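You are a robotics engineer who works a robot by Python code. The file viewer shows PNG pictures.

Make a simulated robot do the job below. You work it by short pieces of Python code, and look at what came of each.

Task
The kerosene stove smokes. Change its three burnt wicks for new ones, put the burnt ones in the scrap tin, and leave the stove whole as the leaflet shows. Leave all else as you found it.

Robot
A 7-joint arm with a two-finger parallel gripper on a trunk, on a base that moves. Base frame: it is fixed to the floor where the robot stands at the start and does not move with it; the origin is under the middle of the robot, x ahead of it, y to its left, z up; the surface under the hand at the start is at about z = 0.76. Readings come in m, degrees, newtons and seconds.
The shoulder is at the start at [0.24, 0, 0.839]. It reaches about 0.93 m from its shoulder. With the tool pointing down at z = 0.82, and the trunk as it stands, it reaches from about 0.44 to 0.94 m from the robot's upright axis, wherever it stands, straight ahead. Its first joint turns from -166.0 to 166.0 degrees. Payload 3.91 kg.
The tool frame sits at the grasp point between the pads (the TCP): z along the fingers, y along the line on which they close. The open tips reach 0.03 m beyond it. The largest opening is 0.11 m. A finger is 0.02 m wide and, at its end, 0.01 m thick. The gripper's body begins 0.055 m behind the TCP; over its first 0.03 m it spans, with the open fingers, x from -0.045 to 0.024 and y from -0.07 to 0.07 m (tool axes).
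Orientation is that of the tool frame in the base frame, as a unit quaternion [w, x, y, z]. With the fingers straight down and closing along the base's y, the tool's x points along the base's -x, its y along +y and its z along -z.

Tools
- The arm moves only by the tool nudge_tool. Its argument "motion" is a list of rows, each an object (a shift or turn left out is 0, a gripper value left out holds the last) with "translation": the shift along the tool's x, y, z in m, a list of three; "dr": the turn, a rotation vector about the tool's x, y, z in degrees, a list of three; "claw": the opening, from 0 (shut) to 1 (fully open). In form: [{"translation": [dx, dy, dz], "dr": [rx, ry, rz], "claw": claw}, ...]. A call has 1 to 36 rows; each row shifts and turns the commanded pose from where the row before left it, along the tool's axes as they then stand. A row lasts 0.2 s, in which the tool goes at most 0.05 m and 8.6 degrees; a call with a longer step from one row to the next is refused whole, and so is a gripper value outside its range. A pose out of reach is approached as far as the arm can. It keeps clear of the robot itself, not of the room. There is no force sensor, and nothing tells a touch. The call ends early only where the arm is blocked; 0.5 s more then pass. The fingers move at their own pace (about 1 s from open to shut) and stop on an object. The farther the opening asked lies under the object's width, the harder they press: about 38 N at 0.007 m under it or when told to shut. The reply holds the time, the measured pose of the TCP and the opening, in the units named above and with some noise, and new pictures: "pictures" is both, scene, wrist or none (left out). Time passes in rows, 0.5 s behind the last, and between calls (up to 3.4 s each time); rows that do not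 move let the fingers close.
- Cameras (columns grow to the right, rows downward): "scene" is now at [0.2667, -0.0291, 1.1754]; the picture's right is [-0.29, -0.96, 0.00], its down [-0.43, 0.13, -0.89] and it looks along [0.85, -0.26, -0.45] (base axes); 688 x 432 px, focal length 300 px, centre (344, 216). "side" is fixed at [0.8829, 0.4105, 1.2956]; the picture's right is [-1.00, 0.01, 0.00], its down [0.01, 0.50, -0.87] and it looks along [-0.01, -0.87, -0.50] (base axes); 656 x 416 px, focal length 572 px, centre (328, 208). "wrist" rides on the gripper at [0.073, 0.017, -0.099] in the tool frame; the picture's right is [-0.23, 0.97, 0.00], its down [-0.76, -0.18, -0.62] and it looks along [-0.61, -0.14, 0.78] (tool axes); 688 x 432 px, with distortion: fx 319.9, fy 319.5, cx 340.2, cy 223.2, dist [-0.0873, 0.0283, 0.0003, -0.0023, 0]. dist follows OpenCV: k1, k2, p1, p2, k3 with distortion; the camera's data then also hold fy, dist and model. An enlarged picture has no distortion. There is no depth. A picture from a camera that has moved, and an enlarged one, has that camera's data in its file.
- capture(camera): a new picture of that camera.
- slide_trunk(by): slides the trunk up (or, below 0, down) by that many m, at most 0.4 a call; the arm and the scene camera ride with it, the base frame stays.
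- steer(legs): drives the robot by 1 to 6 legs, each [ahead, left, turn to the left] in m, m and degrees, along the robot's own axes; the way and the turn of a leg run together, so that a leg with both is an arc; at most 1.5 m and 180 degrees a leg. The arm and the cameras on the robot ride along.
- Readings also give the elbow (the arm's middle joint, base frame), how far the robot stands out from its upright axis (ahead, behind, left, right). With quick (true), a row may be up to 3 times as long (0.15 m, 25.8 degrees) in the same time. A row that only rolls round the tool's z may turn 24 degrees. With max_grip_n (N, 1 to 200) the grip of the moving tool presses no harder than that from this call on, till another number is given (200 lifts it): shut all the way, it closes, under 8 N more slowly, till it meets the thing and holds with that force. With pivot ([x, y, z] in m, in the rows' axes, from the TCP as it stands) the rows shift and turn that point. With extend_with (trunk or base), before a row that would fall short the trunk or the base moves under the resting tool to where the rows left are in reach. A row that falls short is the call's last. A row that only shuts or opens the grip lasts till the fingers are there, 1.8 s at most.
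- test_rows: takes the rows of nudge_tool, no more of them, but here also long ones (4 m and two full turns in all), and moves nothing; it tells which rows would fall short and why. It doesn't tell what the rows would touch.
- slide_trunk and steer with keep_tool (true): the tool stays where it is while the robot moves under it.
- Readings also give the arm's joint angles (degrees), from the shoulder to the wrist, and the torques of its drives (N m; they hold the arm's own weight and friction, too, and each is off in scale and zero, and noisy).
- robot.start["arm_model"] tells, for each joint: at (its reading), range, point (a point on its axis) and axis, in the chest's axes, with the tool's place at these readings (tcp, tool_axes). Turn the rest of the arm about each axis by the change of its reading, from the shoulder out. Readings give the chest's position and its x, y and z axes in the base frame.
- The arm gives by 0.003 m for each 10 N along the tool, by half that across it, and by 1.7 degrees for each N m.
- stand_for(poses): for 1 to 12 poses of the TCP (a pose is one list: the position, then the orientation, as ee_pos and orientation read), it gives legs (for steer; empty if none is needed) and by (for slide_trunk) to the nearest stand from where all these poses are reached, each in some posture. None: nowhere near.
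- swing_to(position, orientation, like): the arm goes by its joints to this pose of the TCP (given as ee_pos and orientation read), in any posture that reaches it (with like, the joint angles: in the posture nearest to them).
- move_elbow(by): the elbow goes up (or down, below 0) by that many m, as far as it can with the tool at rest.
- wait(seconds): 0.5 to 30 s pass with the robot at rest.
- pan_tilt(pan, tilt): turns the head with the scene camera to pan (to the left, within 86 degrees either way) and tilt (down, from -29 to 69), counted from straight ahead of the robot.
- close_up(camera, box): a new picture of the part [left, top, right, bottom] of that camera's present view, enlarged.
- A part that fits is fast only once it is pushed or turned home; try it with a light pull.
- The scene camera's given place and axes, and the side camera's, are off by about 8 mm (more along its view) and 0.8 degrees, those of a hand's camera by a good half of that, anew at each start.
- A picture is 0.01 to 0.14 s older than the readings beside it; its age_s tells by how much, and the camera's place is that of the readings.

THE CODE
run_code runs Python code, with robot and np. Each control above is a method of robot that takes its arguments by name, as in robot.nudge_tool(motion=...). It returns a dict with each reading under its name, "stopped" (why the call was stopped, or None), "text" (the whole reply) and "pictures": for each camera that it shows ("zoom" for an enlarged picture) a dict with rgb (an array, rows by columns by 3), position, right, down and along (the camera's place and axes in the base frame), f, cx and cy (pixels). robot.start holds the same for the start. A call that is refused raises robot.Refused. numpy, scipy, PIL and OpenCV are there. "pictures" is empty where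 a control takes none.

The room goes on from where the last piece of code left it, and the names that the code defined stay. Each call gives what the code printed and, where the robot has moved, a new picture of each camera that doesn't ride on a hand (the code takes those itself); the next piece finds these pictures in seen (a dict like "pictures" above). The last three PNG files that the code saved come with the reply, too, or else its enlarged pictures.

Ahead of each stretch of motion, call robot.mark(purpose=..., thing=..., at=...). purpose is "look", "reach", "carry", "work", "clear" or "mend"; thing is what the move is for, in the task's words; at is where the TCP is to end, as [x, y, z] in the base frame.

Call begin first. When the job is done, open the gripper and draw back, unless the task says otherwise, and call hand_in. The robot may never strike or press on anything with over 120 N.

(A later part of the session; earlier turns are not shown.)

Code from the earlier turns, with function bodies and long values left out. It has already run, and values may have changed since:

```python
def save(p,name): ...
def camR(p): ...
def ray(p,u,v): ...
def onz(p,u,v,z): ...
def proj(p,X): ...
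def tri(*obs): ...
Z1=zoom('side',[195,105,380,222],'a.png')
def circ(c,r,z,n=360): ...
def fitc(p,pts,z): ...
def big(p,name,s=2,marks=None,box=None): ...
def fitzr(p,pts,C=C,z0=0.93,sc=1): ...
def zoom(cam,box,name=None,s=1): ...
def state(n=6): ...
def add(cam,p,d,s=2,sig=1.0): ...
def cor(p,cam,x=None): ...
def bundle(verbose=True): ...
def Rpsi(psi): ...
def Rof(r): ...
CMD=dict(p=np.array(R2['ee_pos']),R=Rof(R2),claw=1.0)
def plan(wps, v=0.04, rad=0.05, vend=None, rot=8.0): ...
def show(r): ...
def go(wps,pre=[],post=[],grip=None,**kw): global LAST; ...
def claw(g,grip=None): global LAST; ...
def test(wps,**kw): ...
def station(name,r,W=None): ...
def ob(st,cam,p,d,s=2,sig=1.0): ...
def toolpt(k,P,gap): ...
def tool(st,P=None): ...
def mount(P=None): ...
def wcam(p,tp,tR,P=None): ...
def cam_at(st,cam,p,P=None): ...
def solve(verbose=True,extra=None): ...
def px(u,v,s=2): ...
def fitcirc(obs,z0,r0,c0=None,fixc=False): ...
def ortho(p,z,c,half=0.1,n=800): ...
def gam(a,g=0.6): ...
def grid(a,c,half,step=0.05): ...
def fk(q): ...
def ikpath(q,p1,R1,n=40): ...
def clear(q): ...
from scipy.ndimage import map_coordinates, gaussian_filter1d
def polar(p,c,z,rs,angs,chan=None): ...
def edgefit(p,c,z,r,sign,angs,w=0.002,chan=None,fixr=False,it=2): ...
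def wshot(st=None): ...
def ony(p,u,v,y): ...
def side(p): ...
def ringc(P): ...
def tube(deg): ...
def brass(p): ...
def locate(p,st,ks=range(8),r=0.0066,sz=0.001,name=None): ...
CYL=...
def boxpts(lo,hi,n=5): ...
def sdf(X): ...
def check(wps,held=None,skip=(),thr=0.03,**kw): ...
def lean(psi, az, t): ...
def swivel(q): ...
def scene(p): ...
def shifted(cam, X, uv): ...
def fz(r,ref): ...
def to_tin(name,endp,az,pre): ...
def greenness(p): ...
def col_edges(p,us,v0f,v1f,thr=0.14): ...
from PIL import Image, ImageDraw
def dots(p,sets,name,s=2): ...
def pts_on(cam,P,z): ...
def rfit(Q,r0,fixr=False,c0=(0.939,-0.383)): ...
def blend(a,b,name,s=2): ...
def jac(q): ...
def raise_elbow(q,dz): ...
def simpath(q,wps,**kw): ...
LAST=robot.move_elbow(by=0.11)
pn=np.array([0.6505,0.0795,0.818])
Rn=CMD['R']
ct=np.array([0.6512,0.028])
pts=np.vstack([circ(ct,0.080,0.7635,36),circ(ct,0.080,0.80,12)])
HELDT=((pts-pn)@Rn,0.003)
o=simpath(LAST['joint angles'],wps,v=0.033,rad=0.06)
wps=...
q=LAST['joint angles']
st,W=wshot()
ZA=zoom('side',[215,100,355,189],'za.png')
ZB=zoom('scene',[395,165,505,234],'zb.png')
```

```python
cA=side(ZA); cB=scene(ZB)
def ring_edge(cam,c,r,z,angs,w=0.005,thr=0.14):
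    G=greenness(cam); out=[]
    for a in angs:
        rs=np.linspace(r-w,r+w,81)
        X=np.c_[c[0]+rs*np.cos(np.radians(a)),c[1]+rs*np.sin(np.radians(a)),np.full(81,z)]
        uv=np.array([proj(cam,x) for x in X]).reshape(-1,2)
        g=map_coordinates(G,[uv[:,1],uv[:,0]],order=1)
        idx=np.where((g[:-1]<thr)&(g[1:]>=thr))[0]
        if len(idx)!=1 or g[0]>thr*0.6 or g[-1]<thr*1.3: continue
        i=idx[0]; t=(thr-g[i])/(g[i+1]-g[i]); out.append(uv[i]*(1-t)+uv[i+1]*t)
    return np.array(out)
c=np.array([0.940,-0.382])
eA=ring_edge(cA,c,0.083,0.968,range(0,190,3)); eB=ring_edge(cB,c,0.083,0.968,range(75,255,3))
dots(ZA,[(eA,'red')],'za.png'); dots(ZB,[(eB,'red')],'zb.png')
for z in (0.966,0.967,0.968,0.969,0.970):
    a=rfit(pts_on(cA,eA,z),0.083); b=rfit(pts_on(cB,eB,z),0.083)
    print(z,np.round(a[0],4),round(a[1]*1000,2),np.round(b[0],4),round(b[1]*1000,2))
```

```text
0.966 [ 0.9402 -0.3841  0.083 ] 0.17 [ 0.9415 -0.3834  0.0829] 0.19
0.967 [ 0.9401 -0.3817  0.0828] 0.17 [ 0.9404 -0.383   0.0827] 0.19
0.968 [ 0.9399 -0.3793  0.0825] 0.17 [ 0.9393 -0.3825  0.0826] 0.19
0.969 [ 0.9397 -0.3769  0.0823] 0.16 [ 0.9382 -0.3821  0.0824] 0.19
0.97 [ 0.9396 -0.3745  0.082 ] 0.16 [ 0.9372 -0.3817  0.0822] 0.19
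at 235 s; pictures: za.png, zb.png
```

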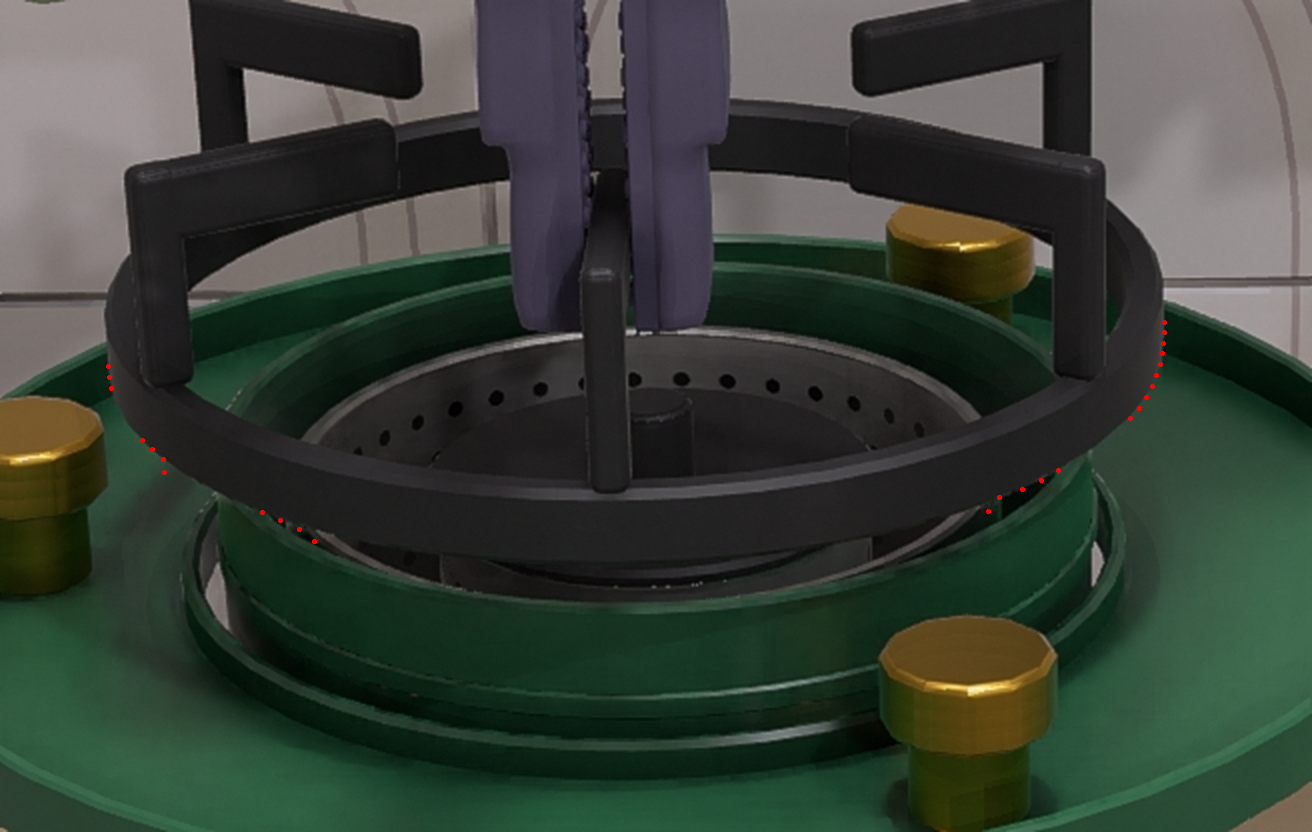

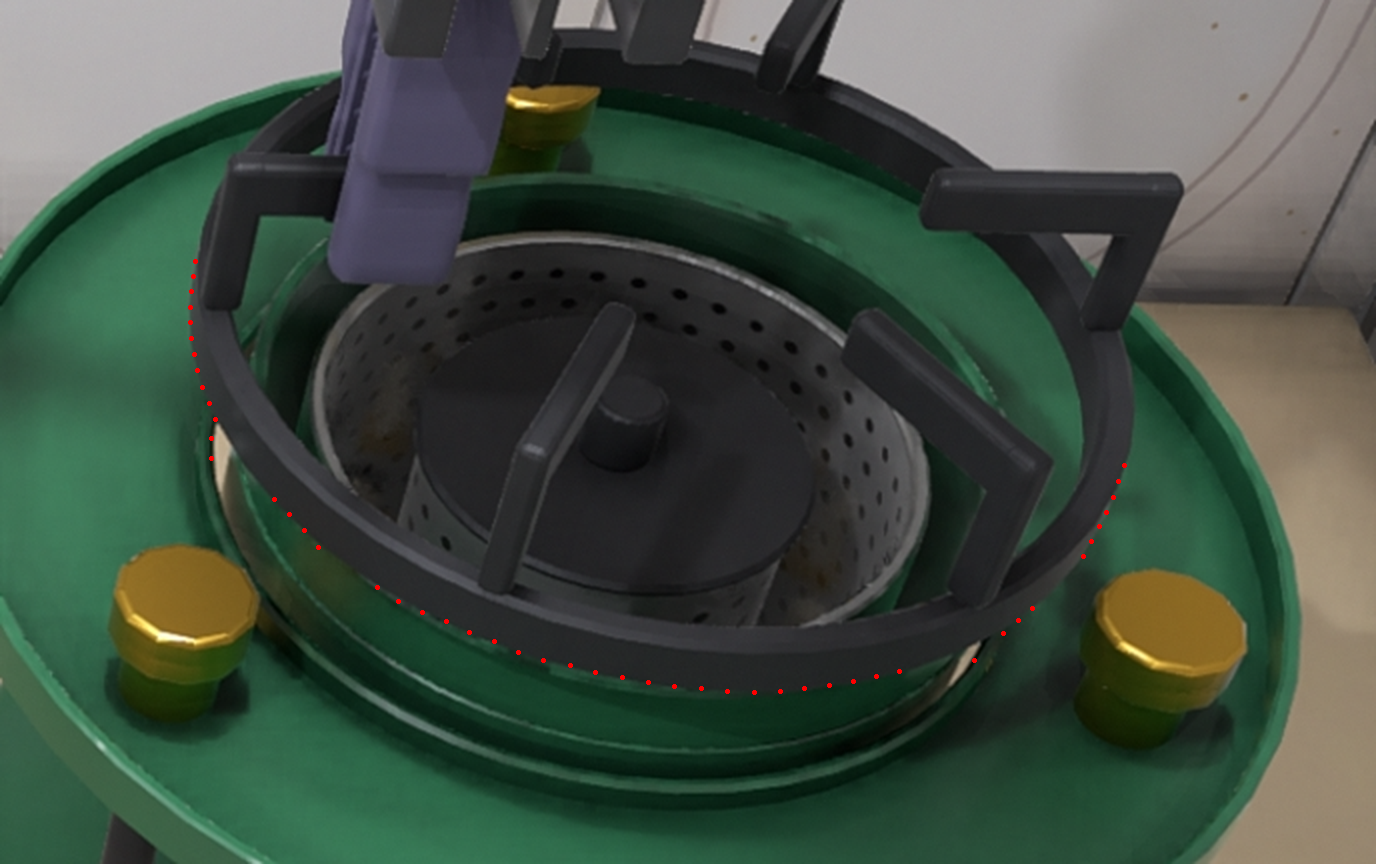

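```python
reft=list(LAST['joint torques'])
go([(np.array([0.9391,-0.3330,1.019]),None,None),(np.array([0.9391,-0.3330,0.9955]),None,None)],v=0.012,rad=0.002)
print(fz(LAST,reft))
st,W=wshot(); big(W,'w_now.png',2)
ZA=zoom('side',[215,110,355,199]); ZB=zoom('scene',[395,172,505,241])
cA=side(ZA); cB=scene(ZB)
c=np.array([0.939,-0.3825])
eA=ring_edge(cA,c,0.083,0.939,range(0,190,3)); eB=ring_edge(cB,c,0.083,0.939,range(75,255,3))
dots(ZA,[(eA,'red')],'za.png'); dots(ZB,[(eB,'red')],'zb.png')
for z in (0.937,0.938,0.939,0.940):
    a=rfit(pts_on(cA,eA,z),0.083); b=rfit(pts_on(cB,eB,z),0.083)
    print(z,np.round(a[0],4),round(a[1]*1000,2),np.round(b[0],4),round(b[1]*1000,2))
```

```text
t 235.7 pos [0.939, -0.3306, 0.9957] err mm [-0.1  2.4  0.2] rot err [-0.16 -0.16  0.32] gap 0.0051 stopped None
   q [61.9, 101.6, -92.2, 92.1, -78.7, 87.3, -60.7] tq [0.03, 23.02, 11.14, -2.47, -0.26, 0.11, 0.03] elbow [0.6087, -0.4778, 1.2097] chest z 1.1407
0.3
0.937 [ 0.9379 -0.386   0.0826] 0.13 [ 0.9399 -0.3843  0.0829] 0.08
0.938 [ 0.9377 -0.3838  0.0824] 0.13 [ 0.9389 -0.3839  0.0827] 0.08
0.939 [ 0.9376 -0.3815  0.0822] 0.13 [ 0.9378 -0.3835  0.0825] 0.08
0.94 [ 0.9374 -0.3793  0.0819] 0.13 [ 0.9368 -0.3831  0.0824] 0.08
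at 236 s; pictures: scene, side, w_now.png, za.png, zb.png
```

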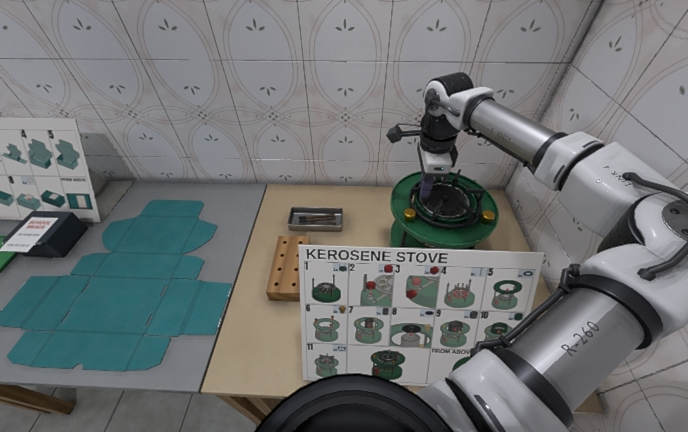

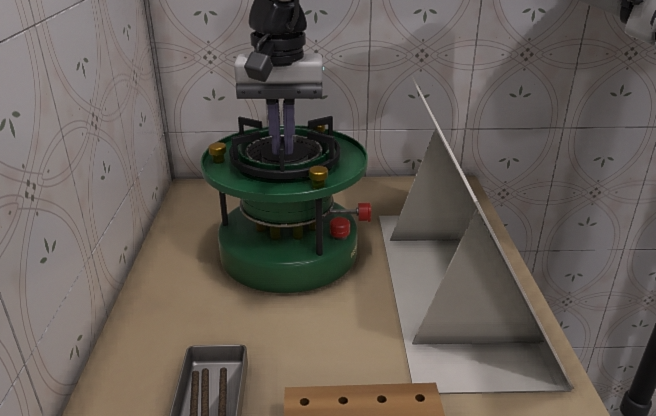

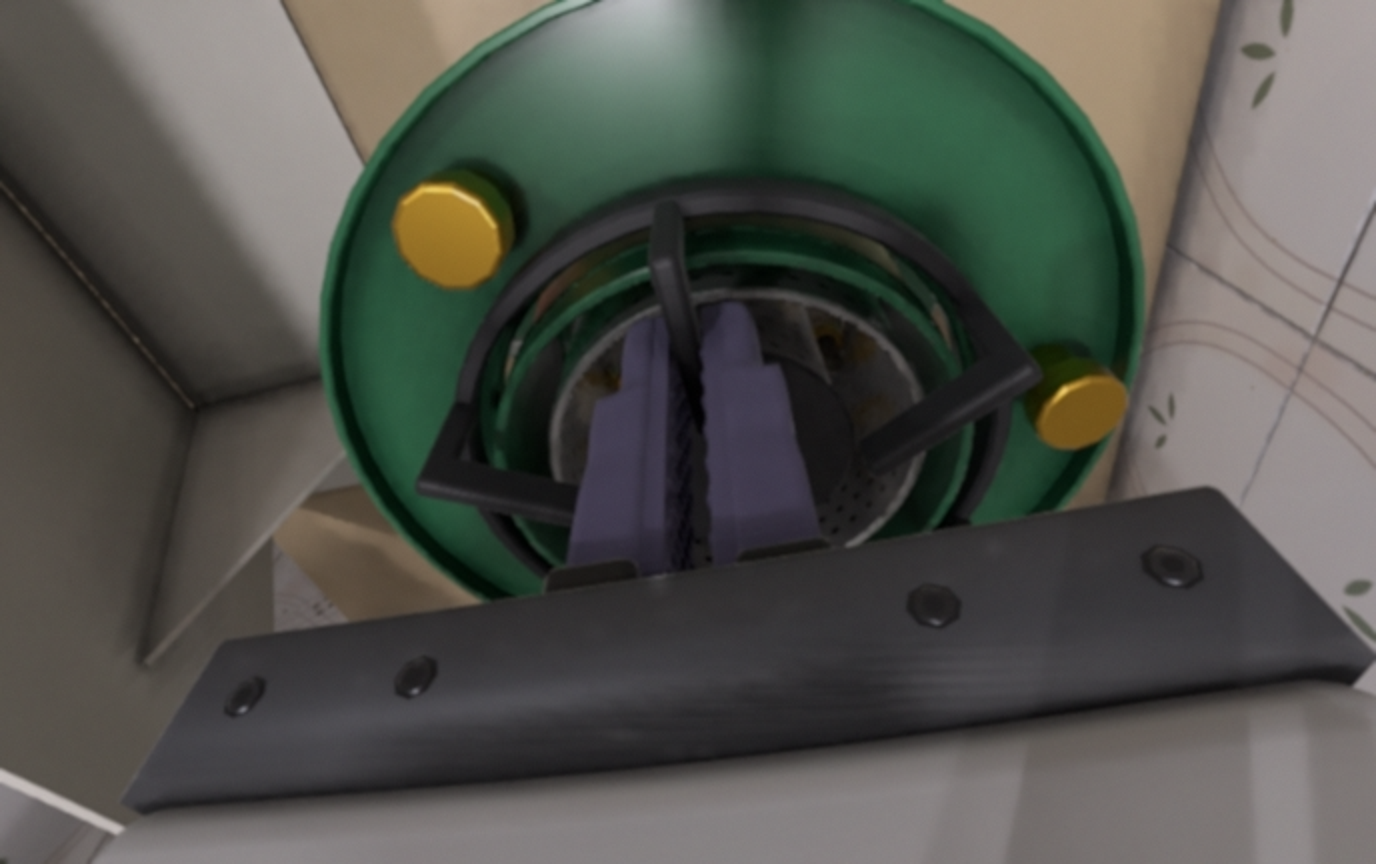

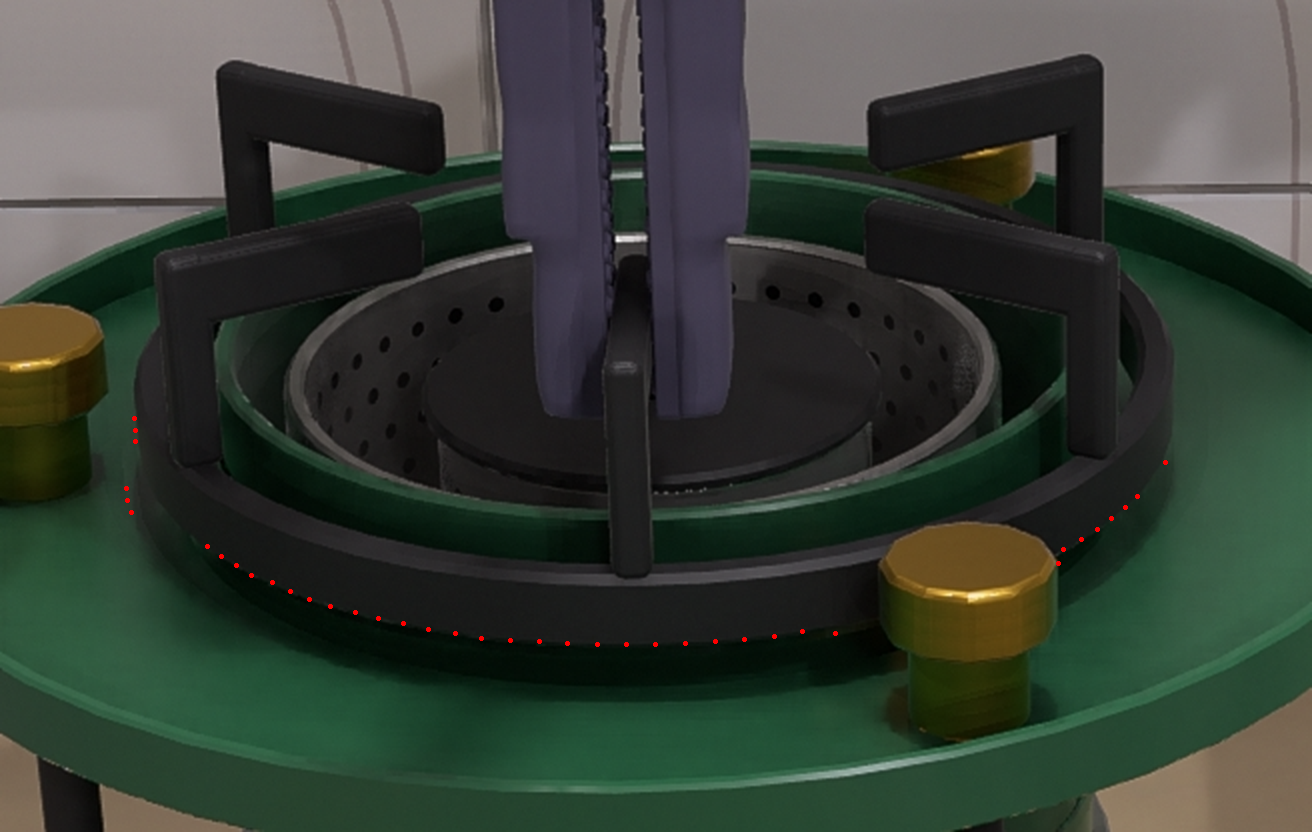

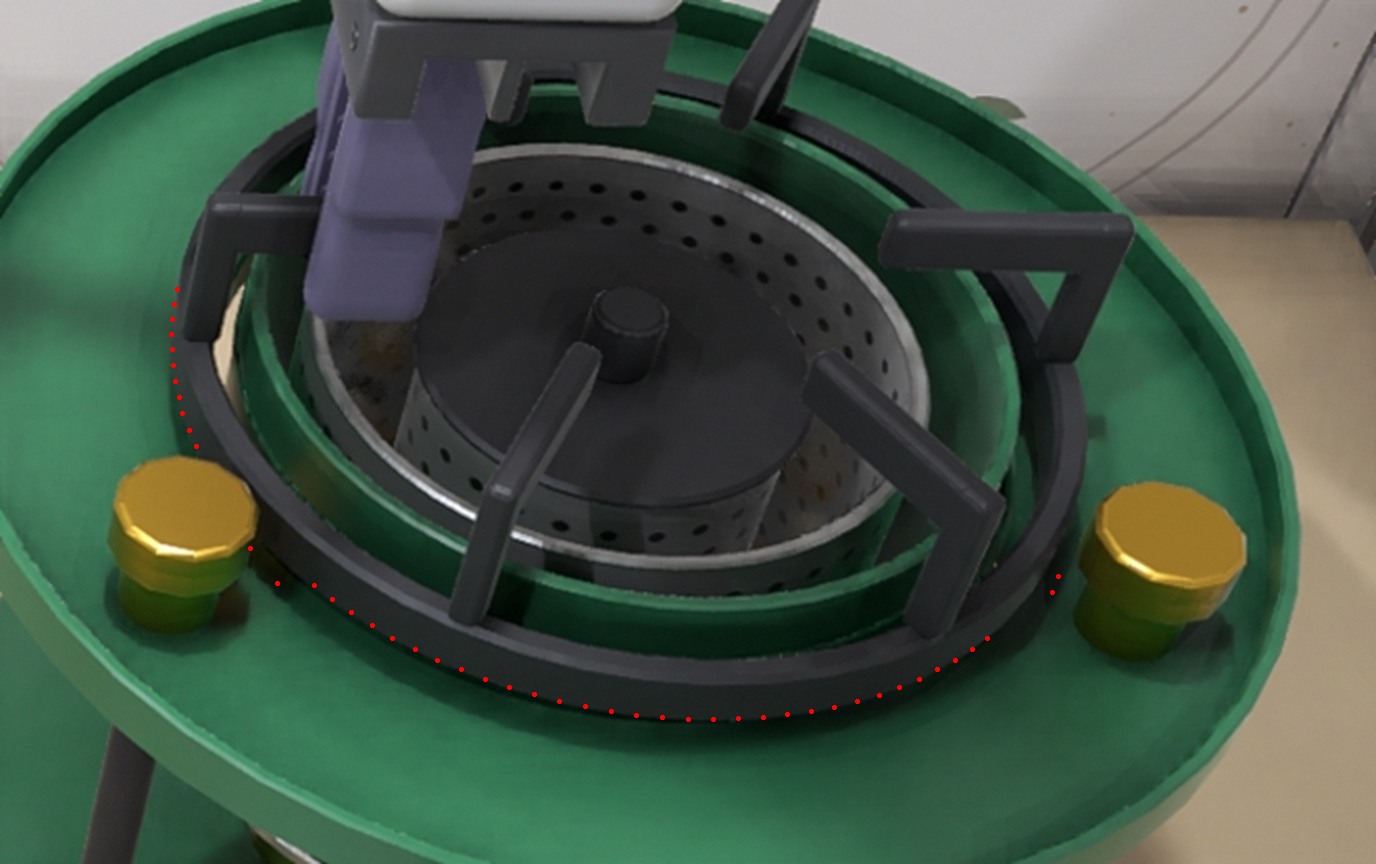

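```python
go([(np.array([0.9400,-0.3320,0.9935]),None,None),(np.array([0.9400,-0.3320,0.9860]),None,None)],v=0.004,rad=0.001)
print(fz(LAST,reft))
ZA=zoom('side',[195,105,380,222],'za.png'); ZB=zoom('scene',[395,172,505,241],'zb.png')
blend(Z1,ZA,'bl.png')
```

```text
t 236.7 pos [0.9392, -0.3298, 0.9873] err mm [-0.8  2.2  1.3] rot err [-0.16 -0.16  0.32] gap 0.0051 stopped None
   q [61.7, 101.0, -92.9, 92.2, -79.4, 86.7, -60.5] tq [-0.21, 21.37, 10.76, -1.98, -0.04, 0.18, 0.01] elbow [0.6066, -0.4792, 1.2033] chest z 1.1407
-2.4
at 237 s; pictures: scene, side, za.png, zb.png, bl.png
```

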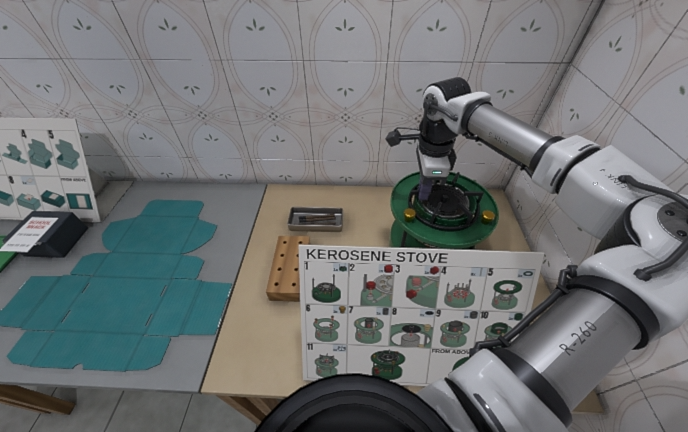

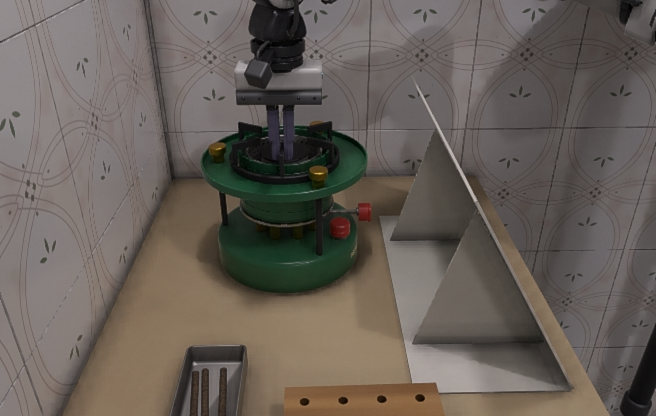

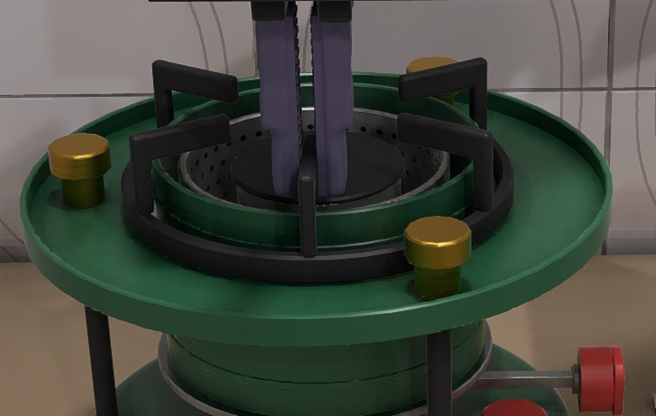

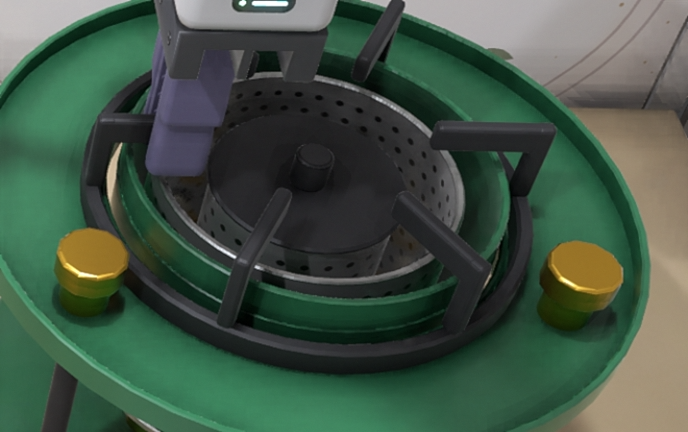

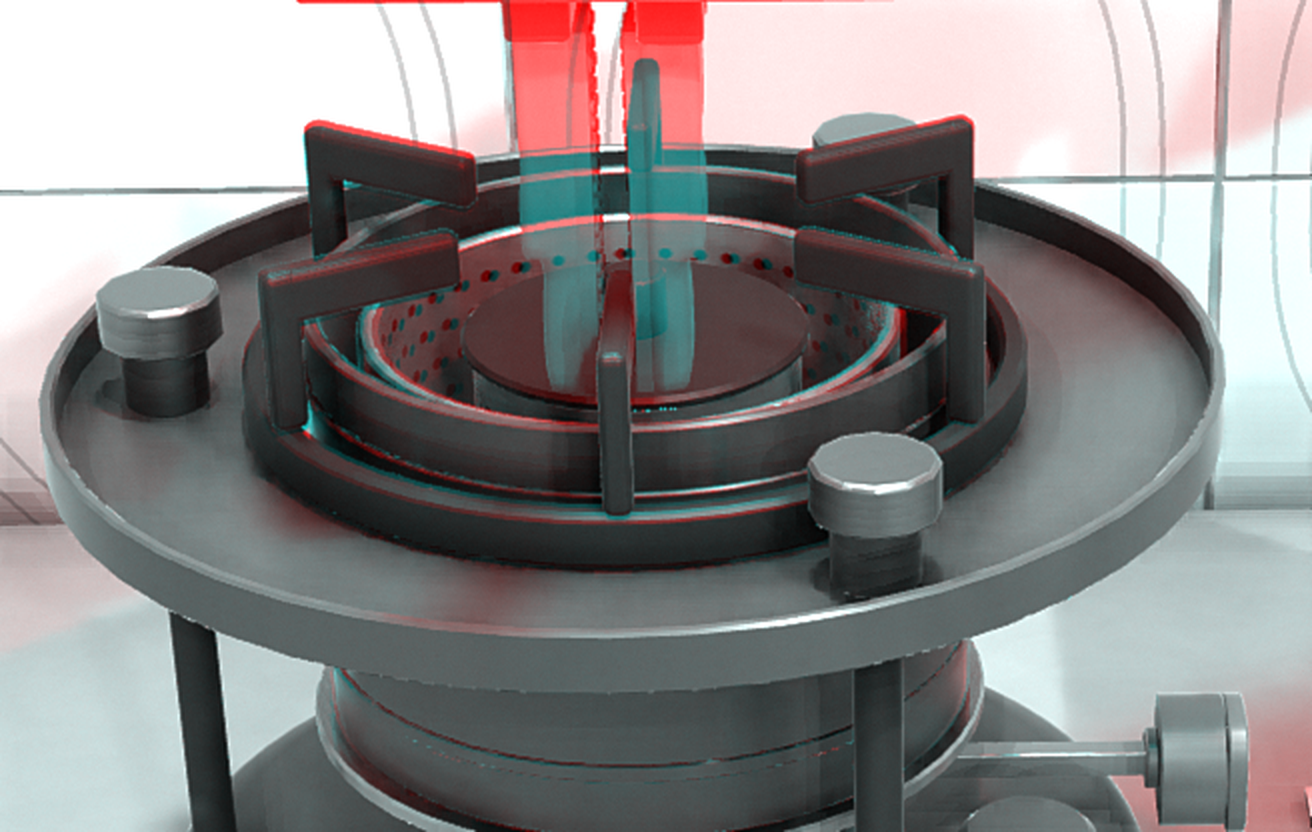

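```python
robot.mark(purpose='work',thing='pan support',at=[0.9400,-0.3320,0.985])
go([(np.array([0.9400,-0.3320,0.9847]),None,None)],v=0.004,rad=0.001)
print(fz(LAST,reft))
robot.mark(purpose='clear',thing='pan support',at=[0.90,-0.22,1.13])
claw(0.22)
ZA=zoom('side',[195,105,380,222],'za.png')
blend(Z1,ZA,'bl.png')
```

```text
t 237.0 pos [0.9393, -0.3298, 0.9873] err mm [-0.7  2.2  2.6] rot err [-0.16 -0.16  0.32] gap 0.0051 stopped None
   q [61.6, 100.9, -92.9, 92.1, -79.4, 86.7, -60.5] tq [-0.41, 20.5, 9.59, -2.2, -0.07, 0.15, -0.01] elbow [0.6114, -0.4773, 1.2071] chest z 1.1408
-4.9
t 237.8 pos [0.94, -0.3303, 0.9864] err mm [0.  1.7 1.7] rot err [-0.08 -0.08  0.32] gap 0.0245 stopped None
   q [61.6, 100.8, -93.0, 92.1, -79.4, 86.6, -60.6] tq [0.74, 21.34, 9.72, -1.43, -0.09, 0.06, 0.05] elbow [0.6079, -0.4766, 1.206] chest z 1.1408
at 238 s; pictures: scene, side, za.png, bl.png
```

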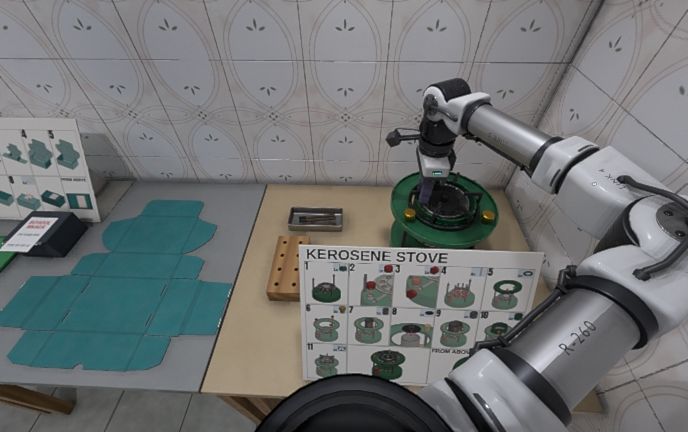

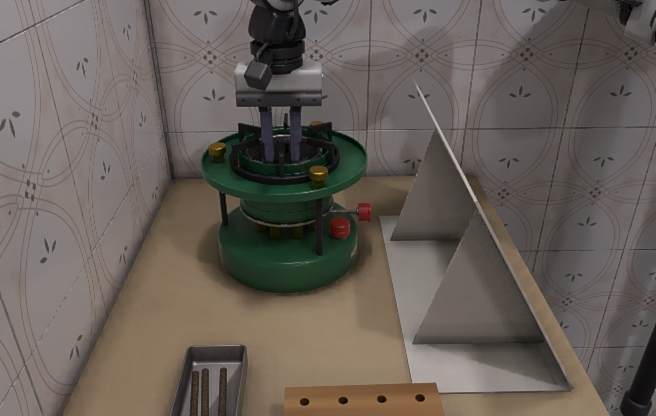

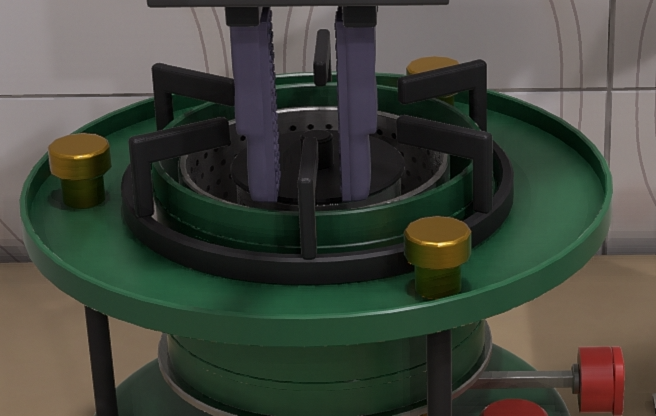

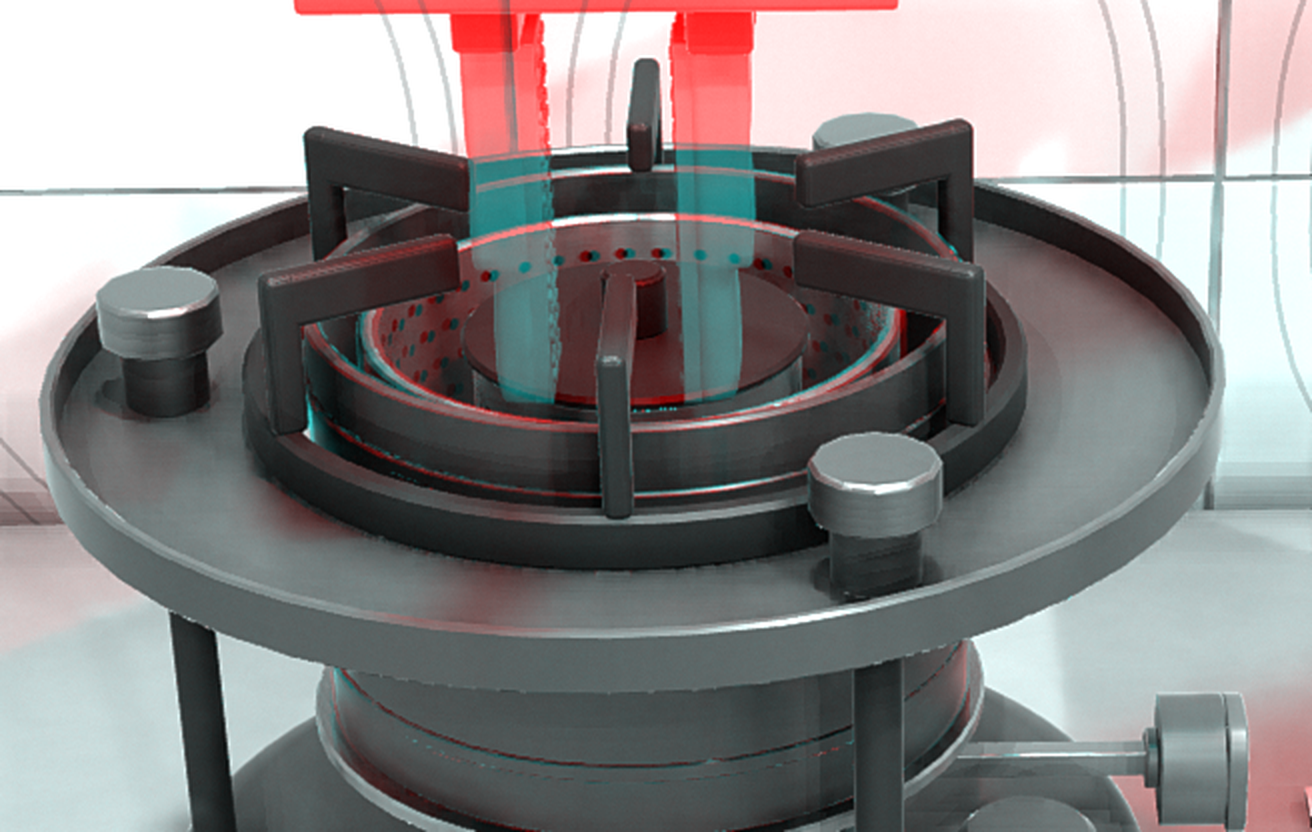

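```python
CYL['trivet']=(0.9387,-0.3827,0.084,0.93,0.974)
wps=[(np.array([0.9400,-0.3320,1.05]),None,None),(np.array([0.925,-0.29,1.15]),None,1.0)]
robot.mark(purpose='clear',thing='pan support',at=[0.925,-0.29,1.15])
go(wps,v=0.035,rad=0.02)
st,W=wshot(); big(W,'w_now.png',2)
ZA=zoom('side',[195,105,380,222],'za.png')
blend(Z1,ZA,'bl.png')
```

```text
t 239.6 pos [0.9231, -0.2891, 1.15] err mm [-1.9  0.9  0. ] rot err [-0.08 -0.08  0.32] gap 0.1101 stopped None
   q [59.5, 113.1, -81.0, 88.2, -67.1, 99.0, -58.2] tq [0.12, 18.59, 8.34, -3.97, 0.01, 0.09, 0.0] elbow [0.6087, -0.4504, 1.2852] chest z 1.1408
at 240 s; pictures: scene, side, w_now.png, za.png, bl.png
```

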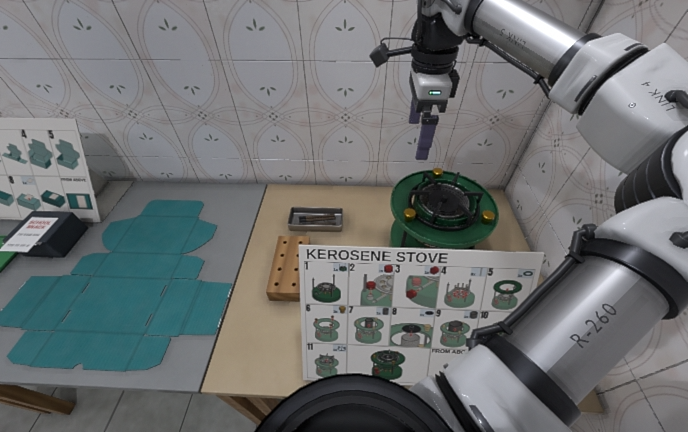

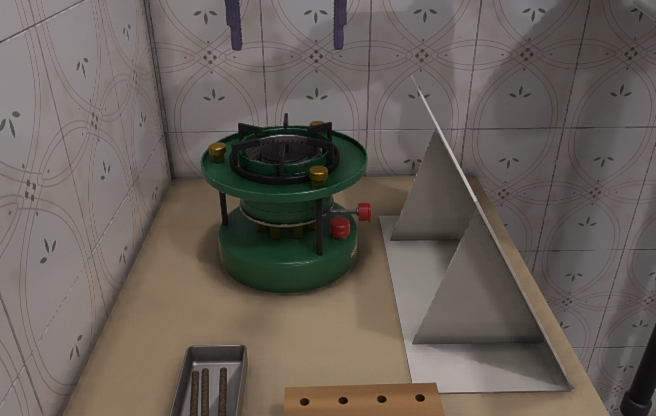

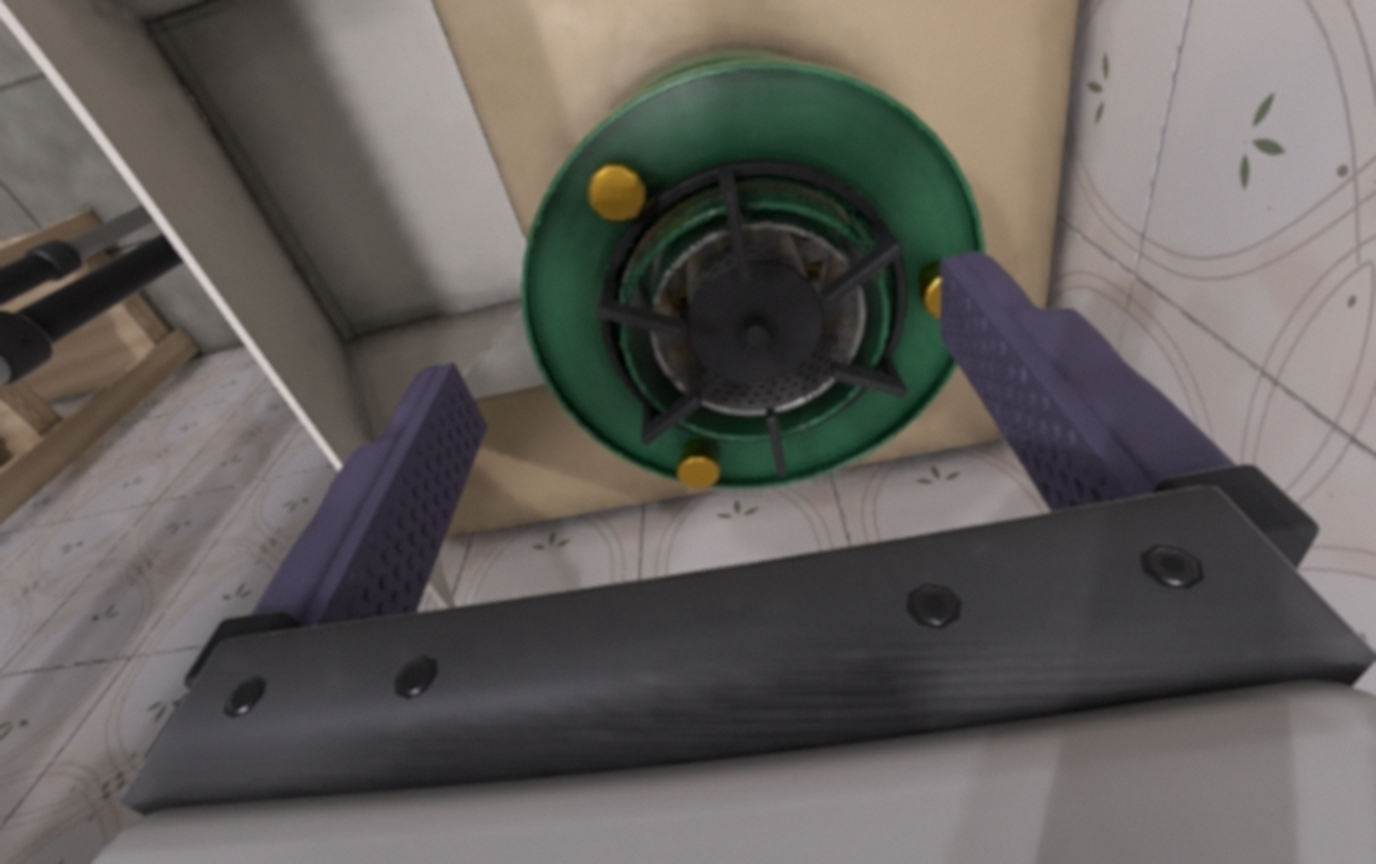

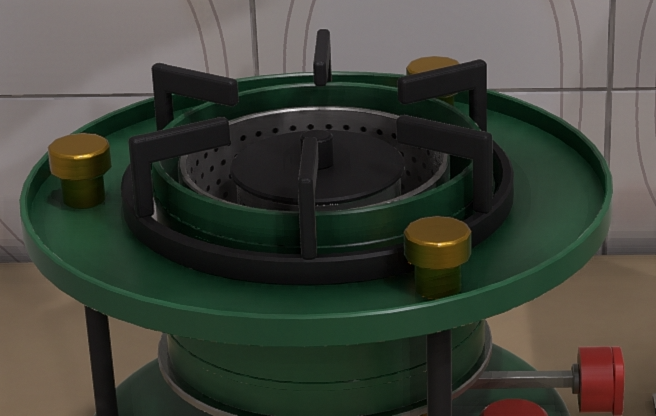

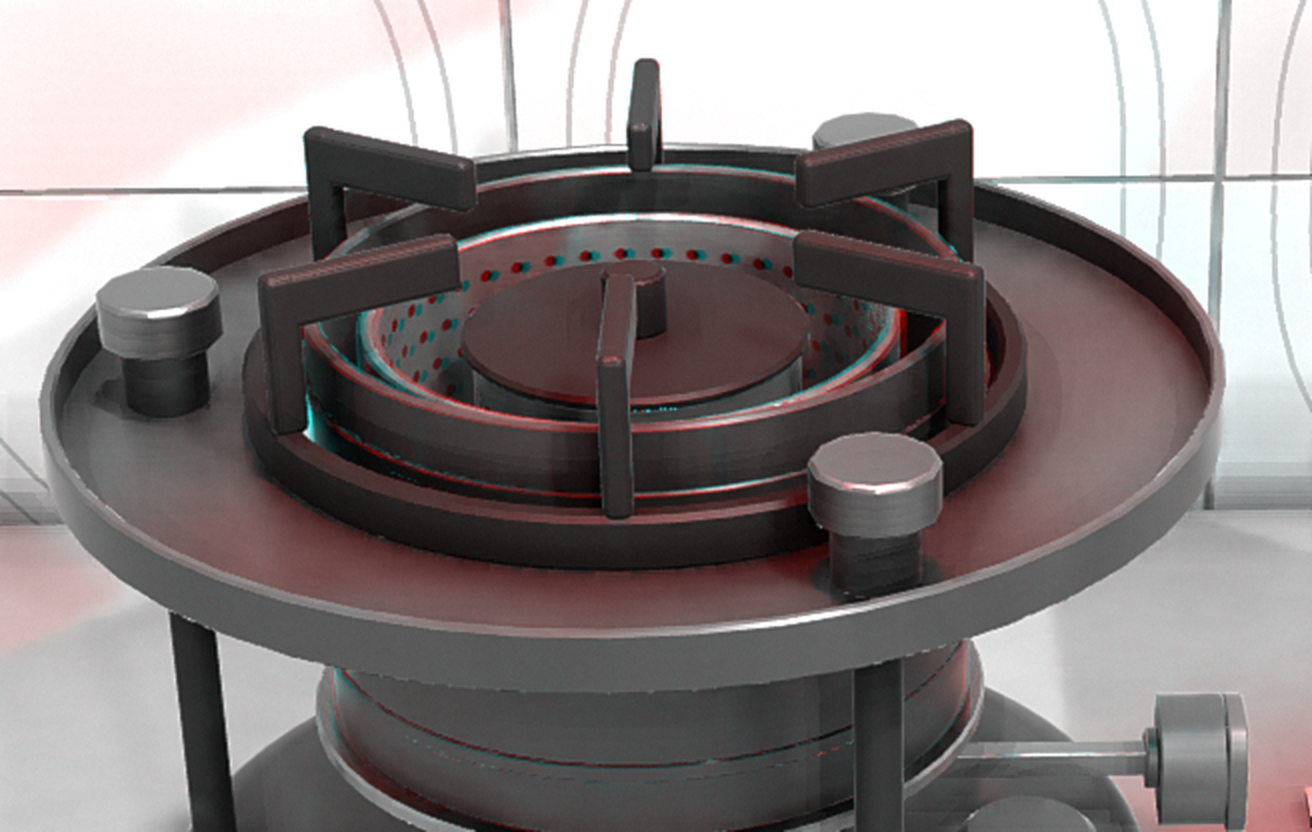

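```python
S1=robot.capture(camera='side')['pictures']['side']
A=robot.start['pictures']['side']['rgb'].astype(float).mean(2); B=S1['rgb'].astype(float).mean(2)
im=np.clip(np.dstack([A,B,B])*1.5,0,255).astype(np.uint8)
Image.fromarray(im).resize((1312,832),Image.LANCZOS).save('bl.png')
zoom('scene',[270,195,360,252],'tin.png')
zoom('scene',[295,240,545,397],'leaf.png',2)
```

```text
at 240 s; pictures: bl.png, tin.png, leaf.png
```

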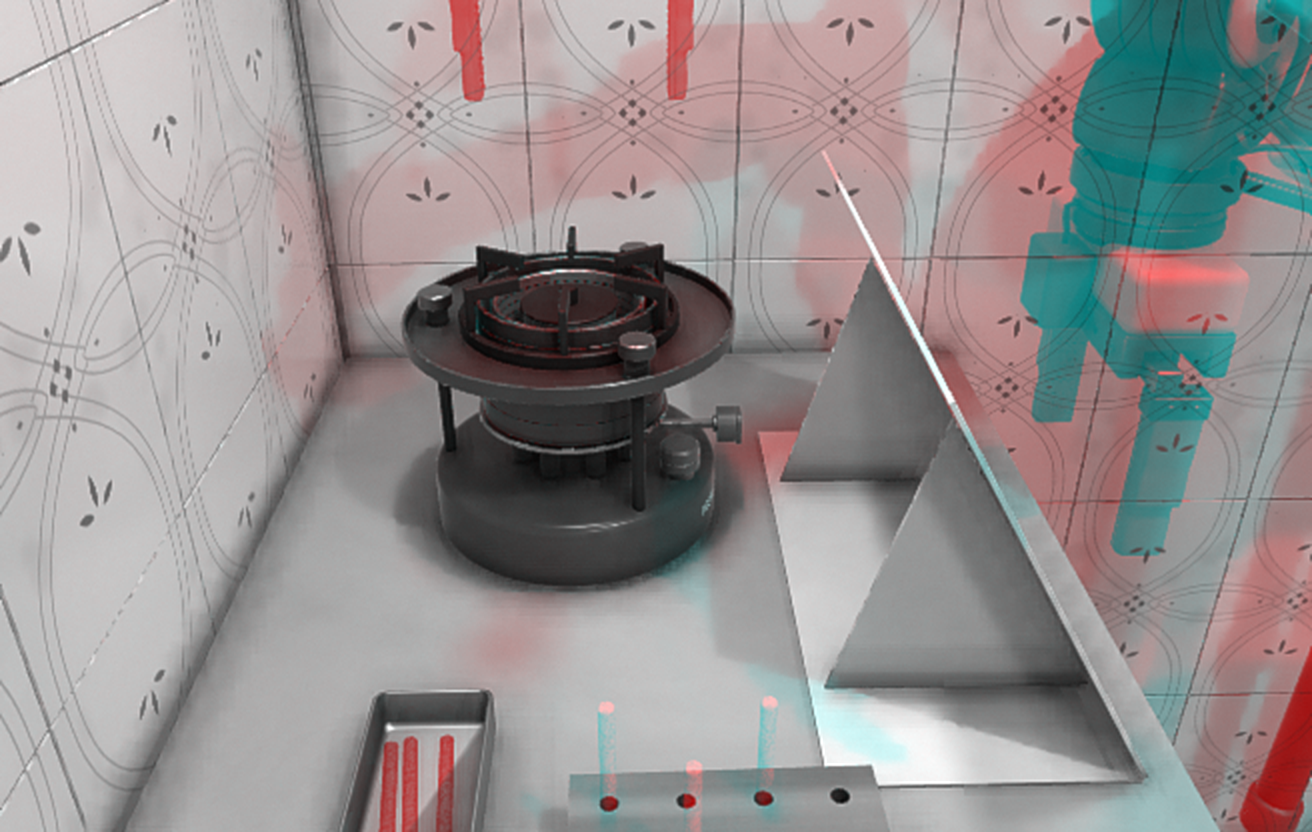

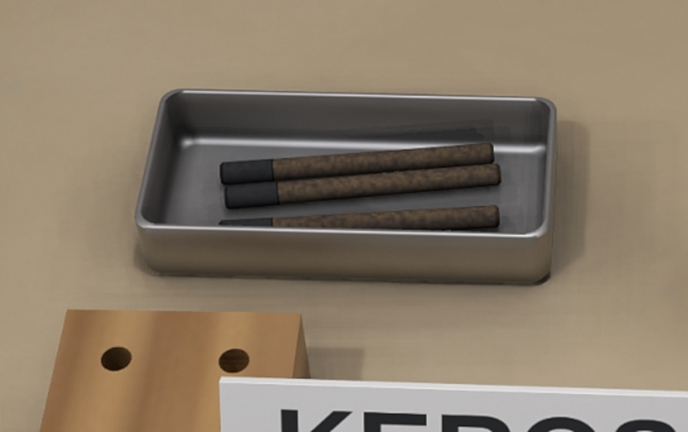

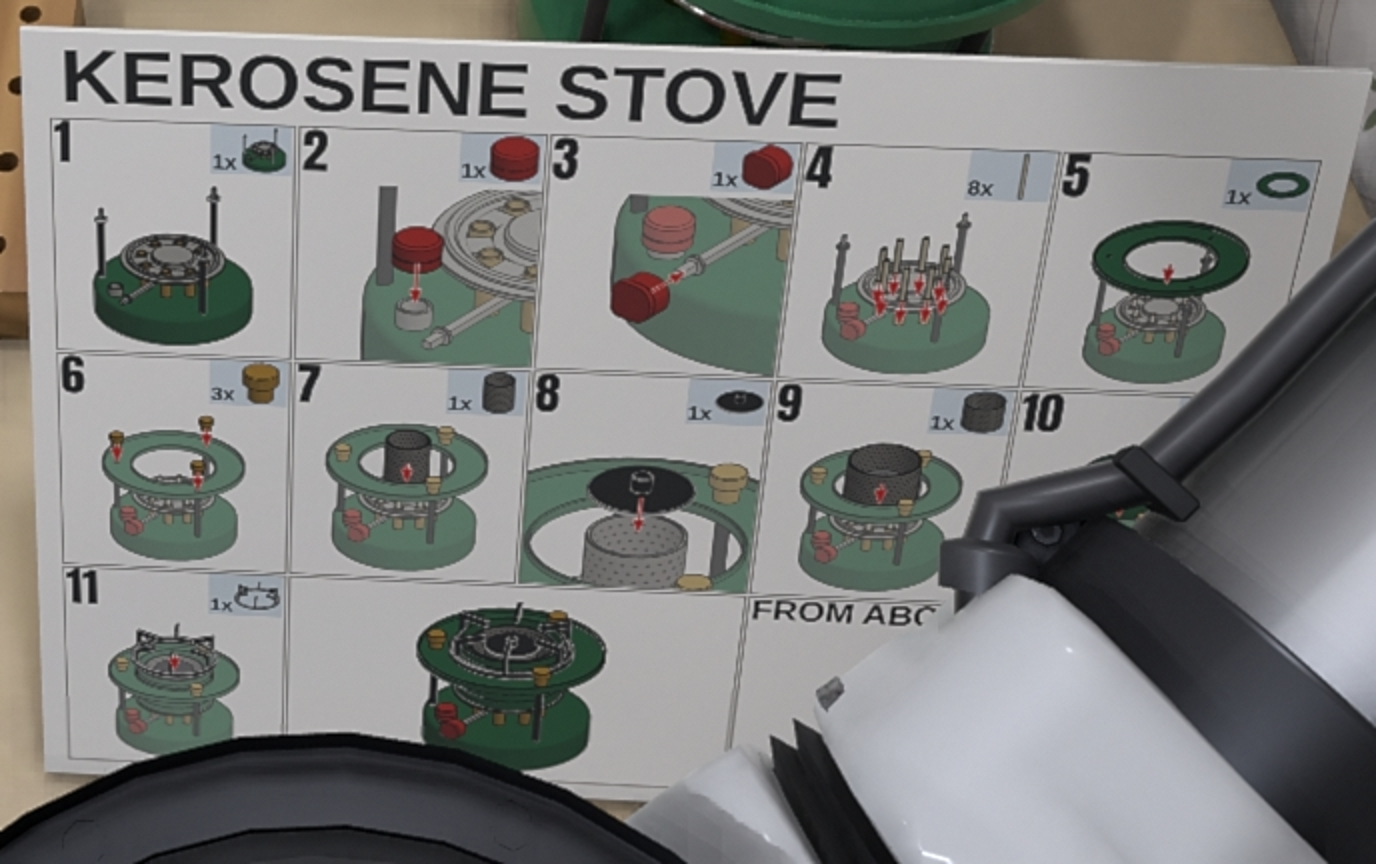

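Request:
hand_in()

```text
Handed in.
```

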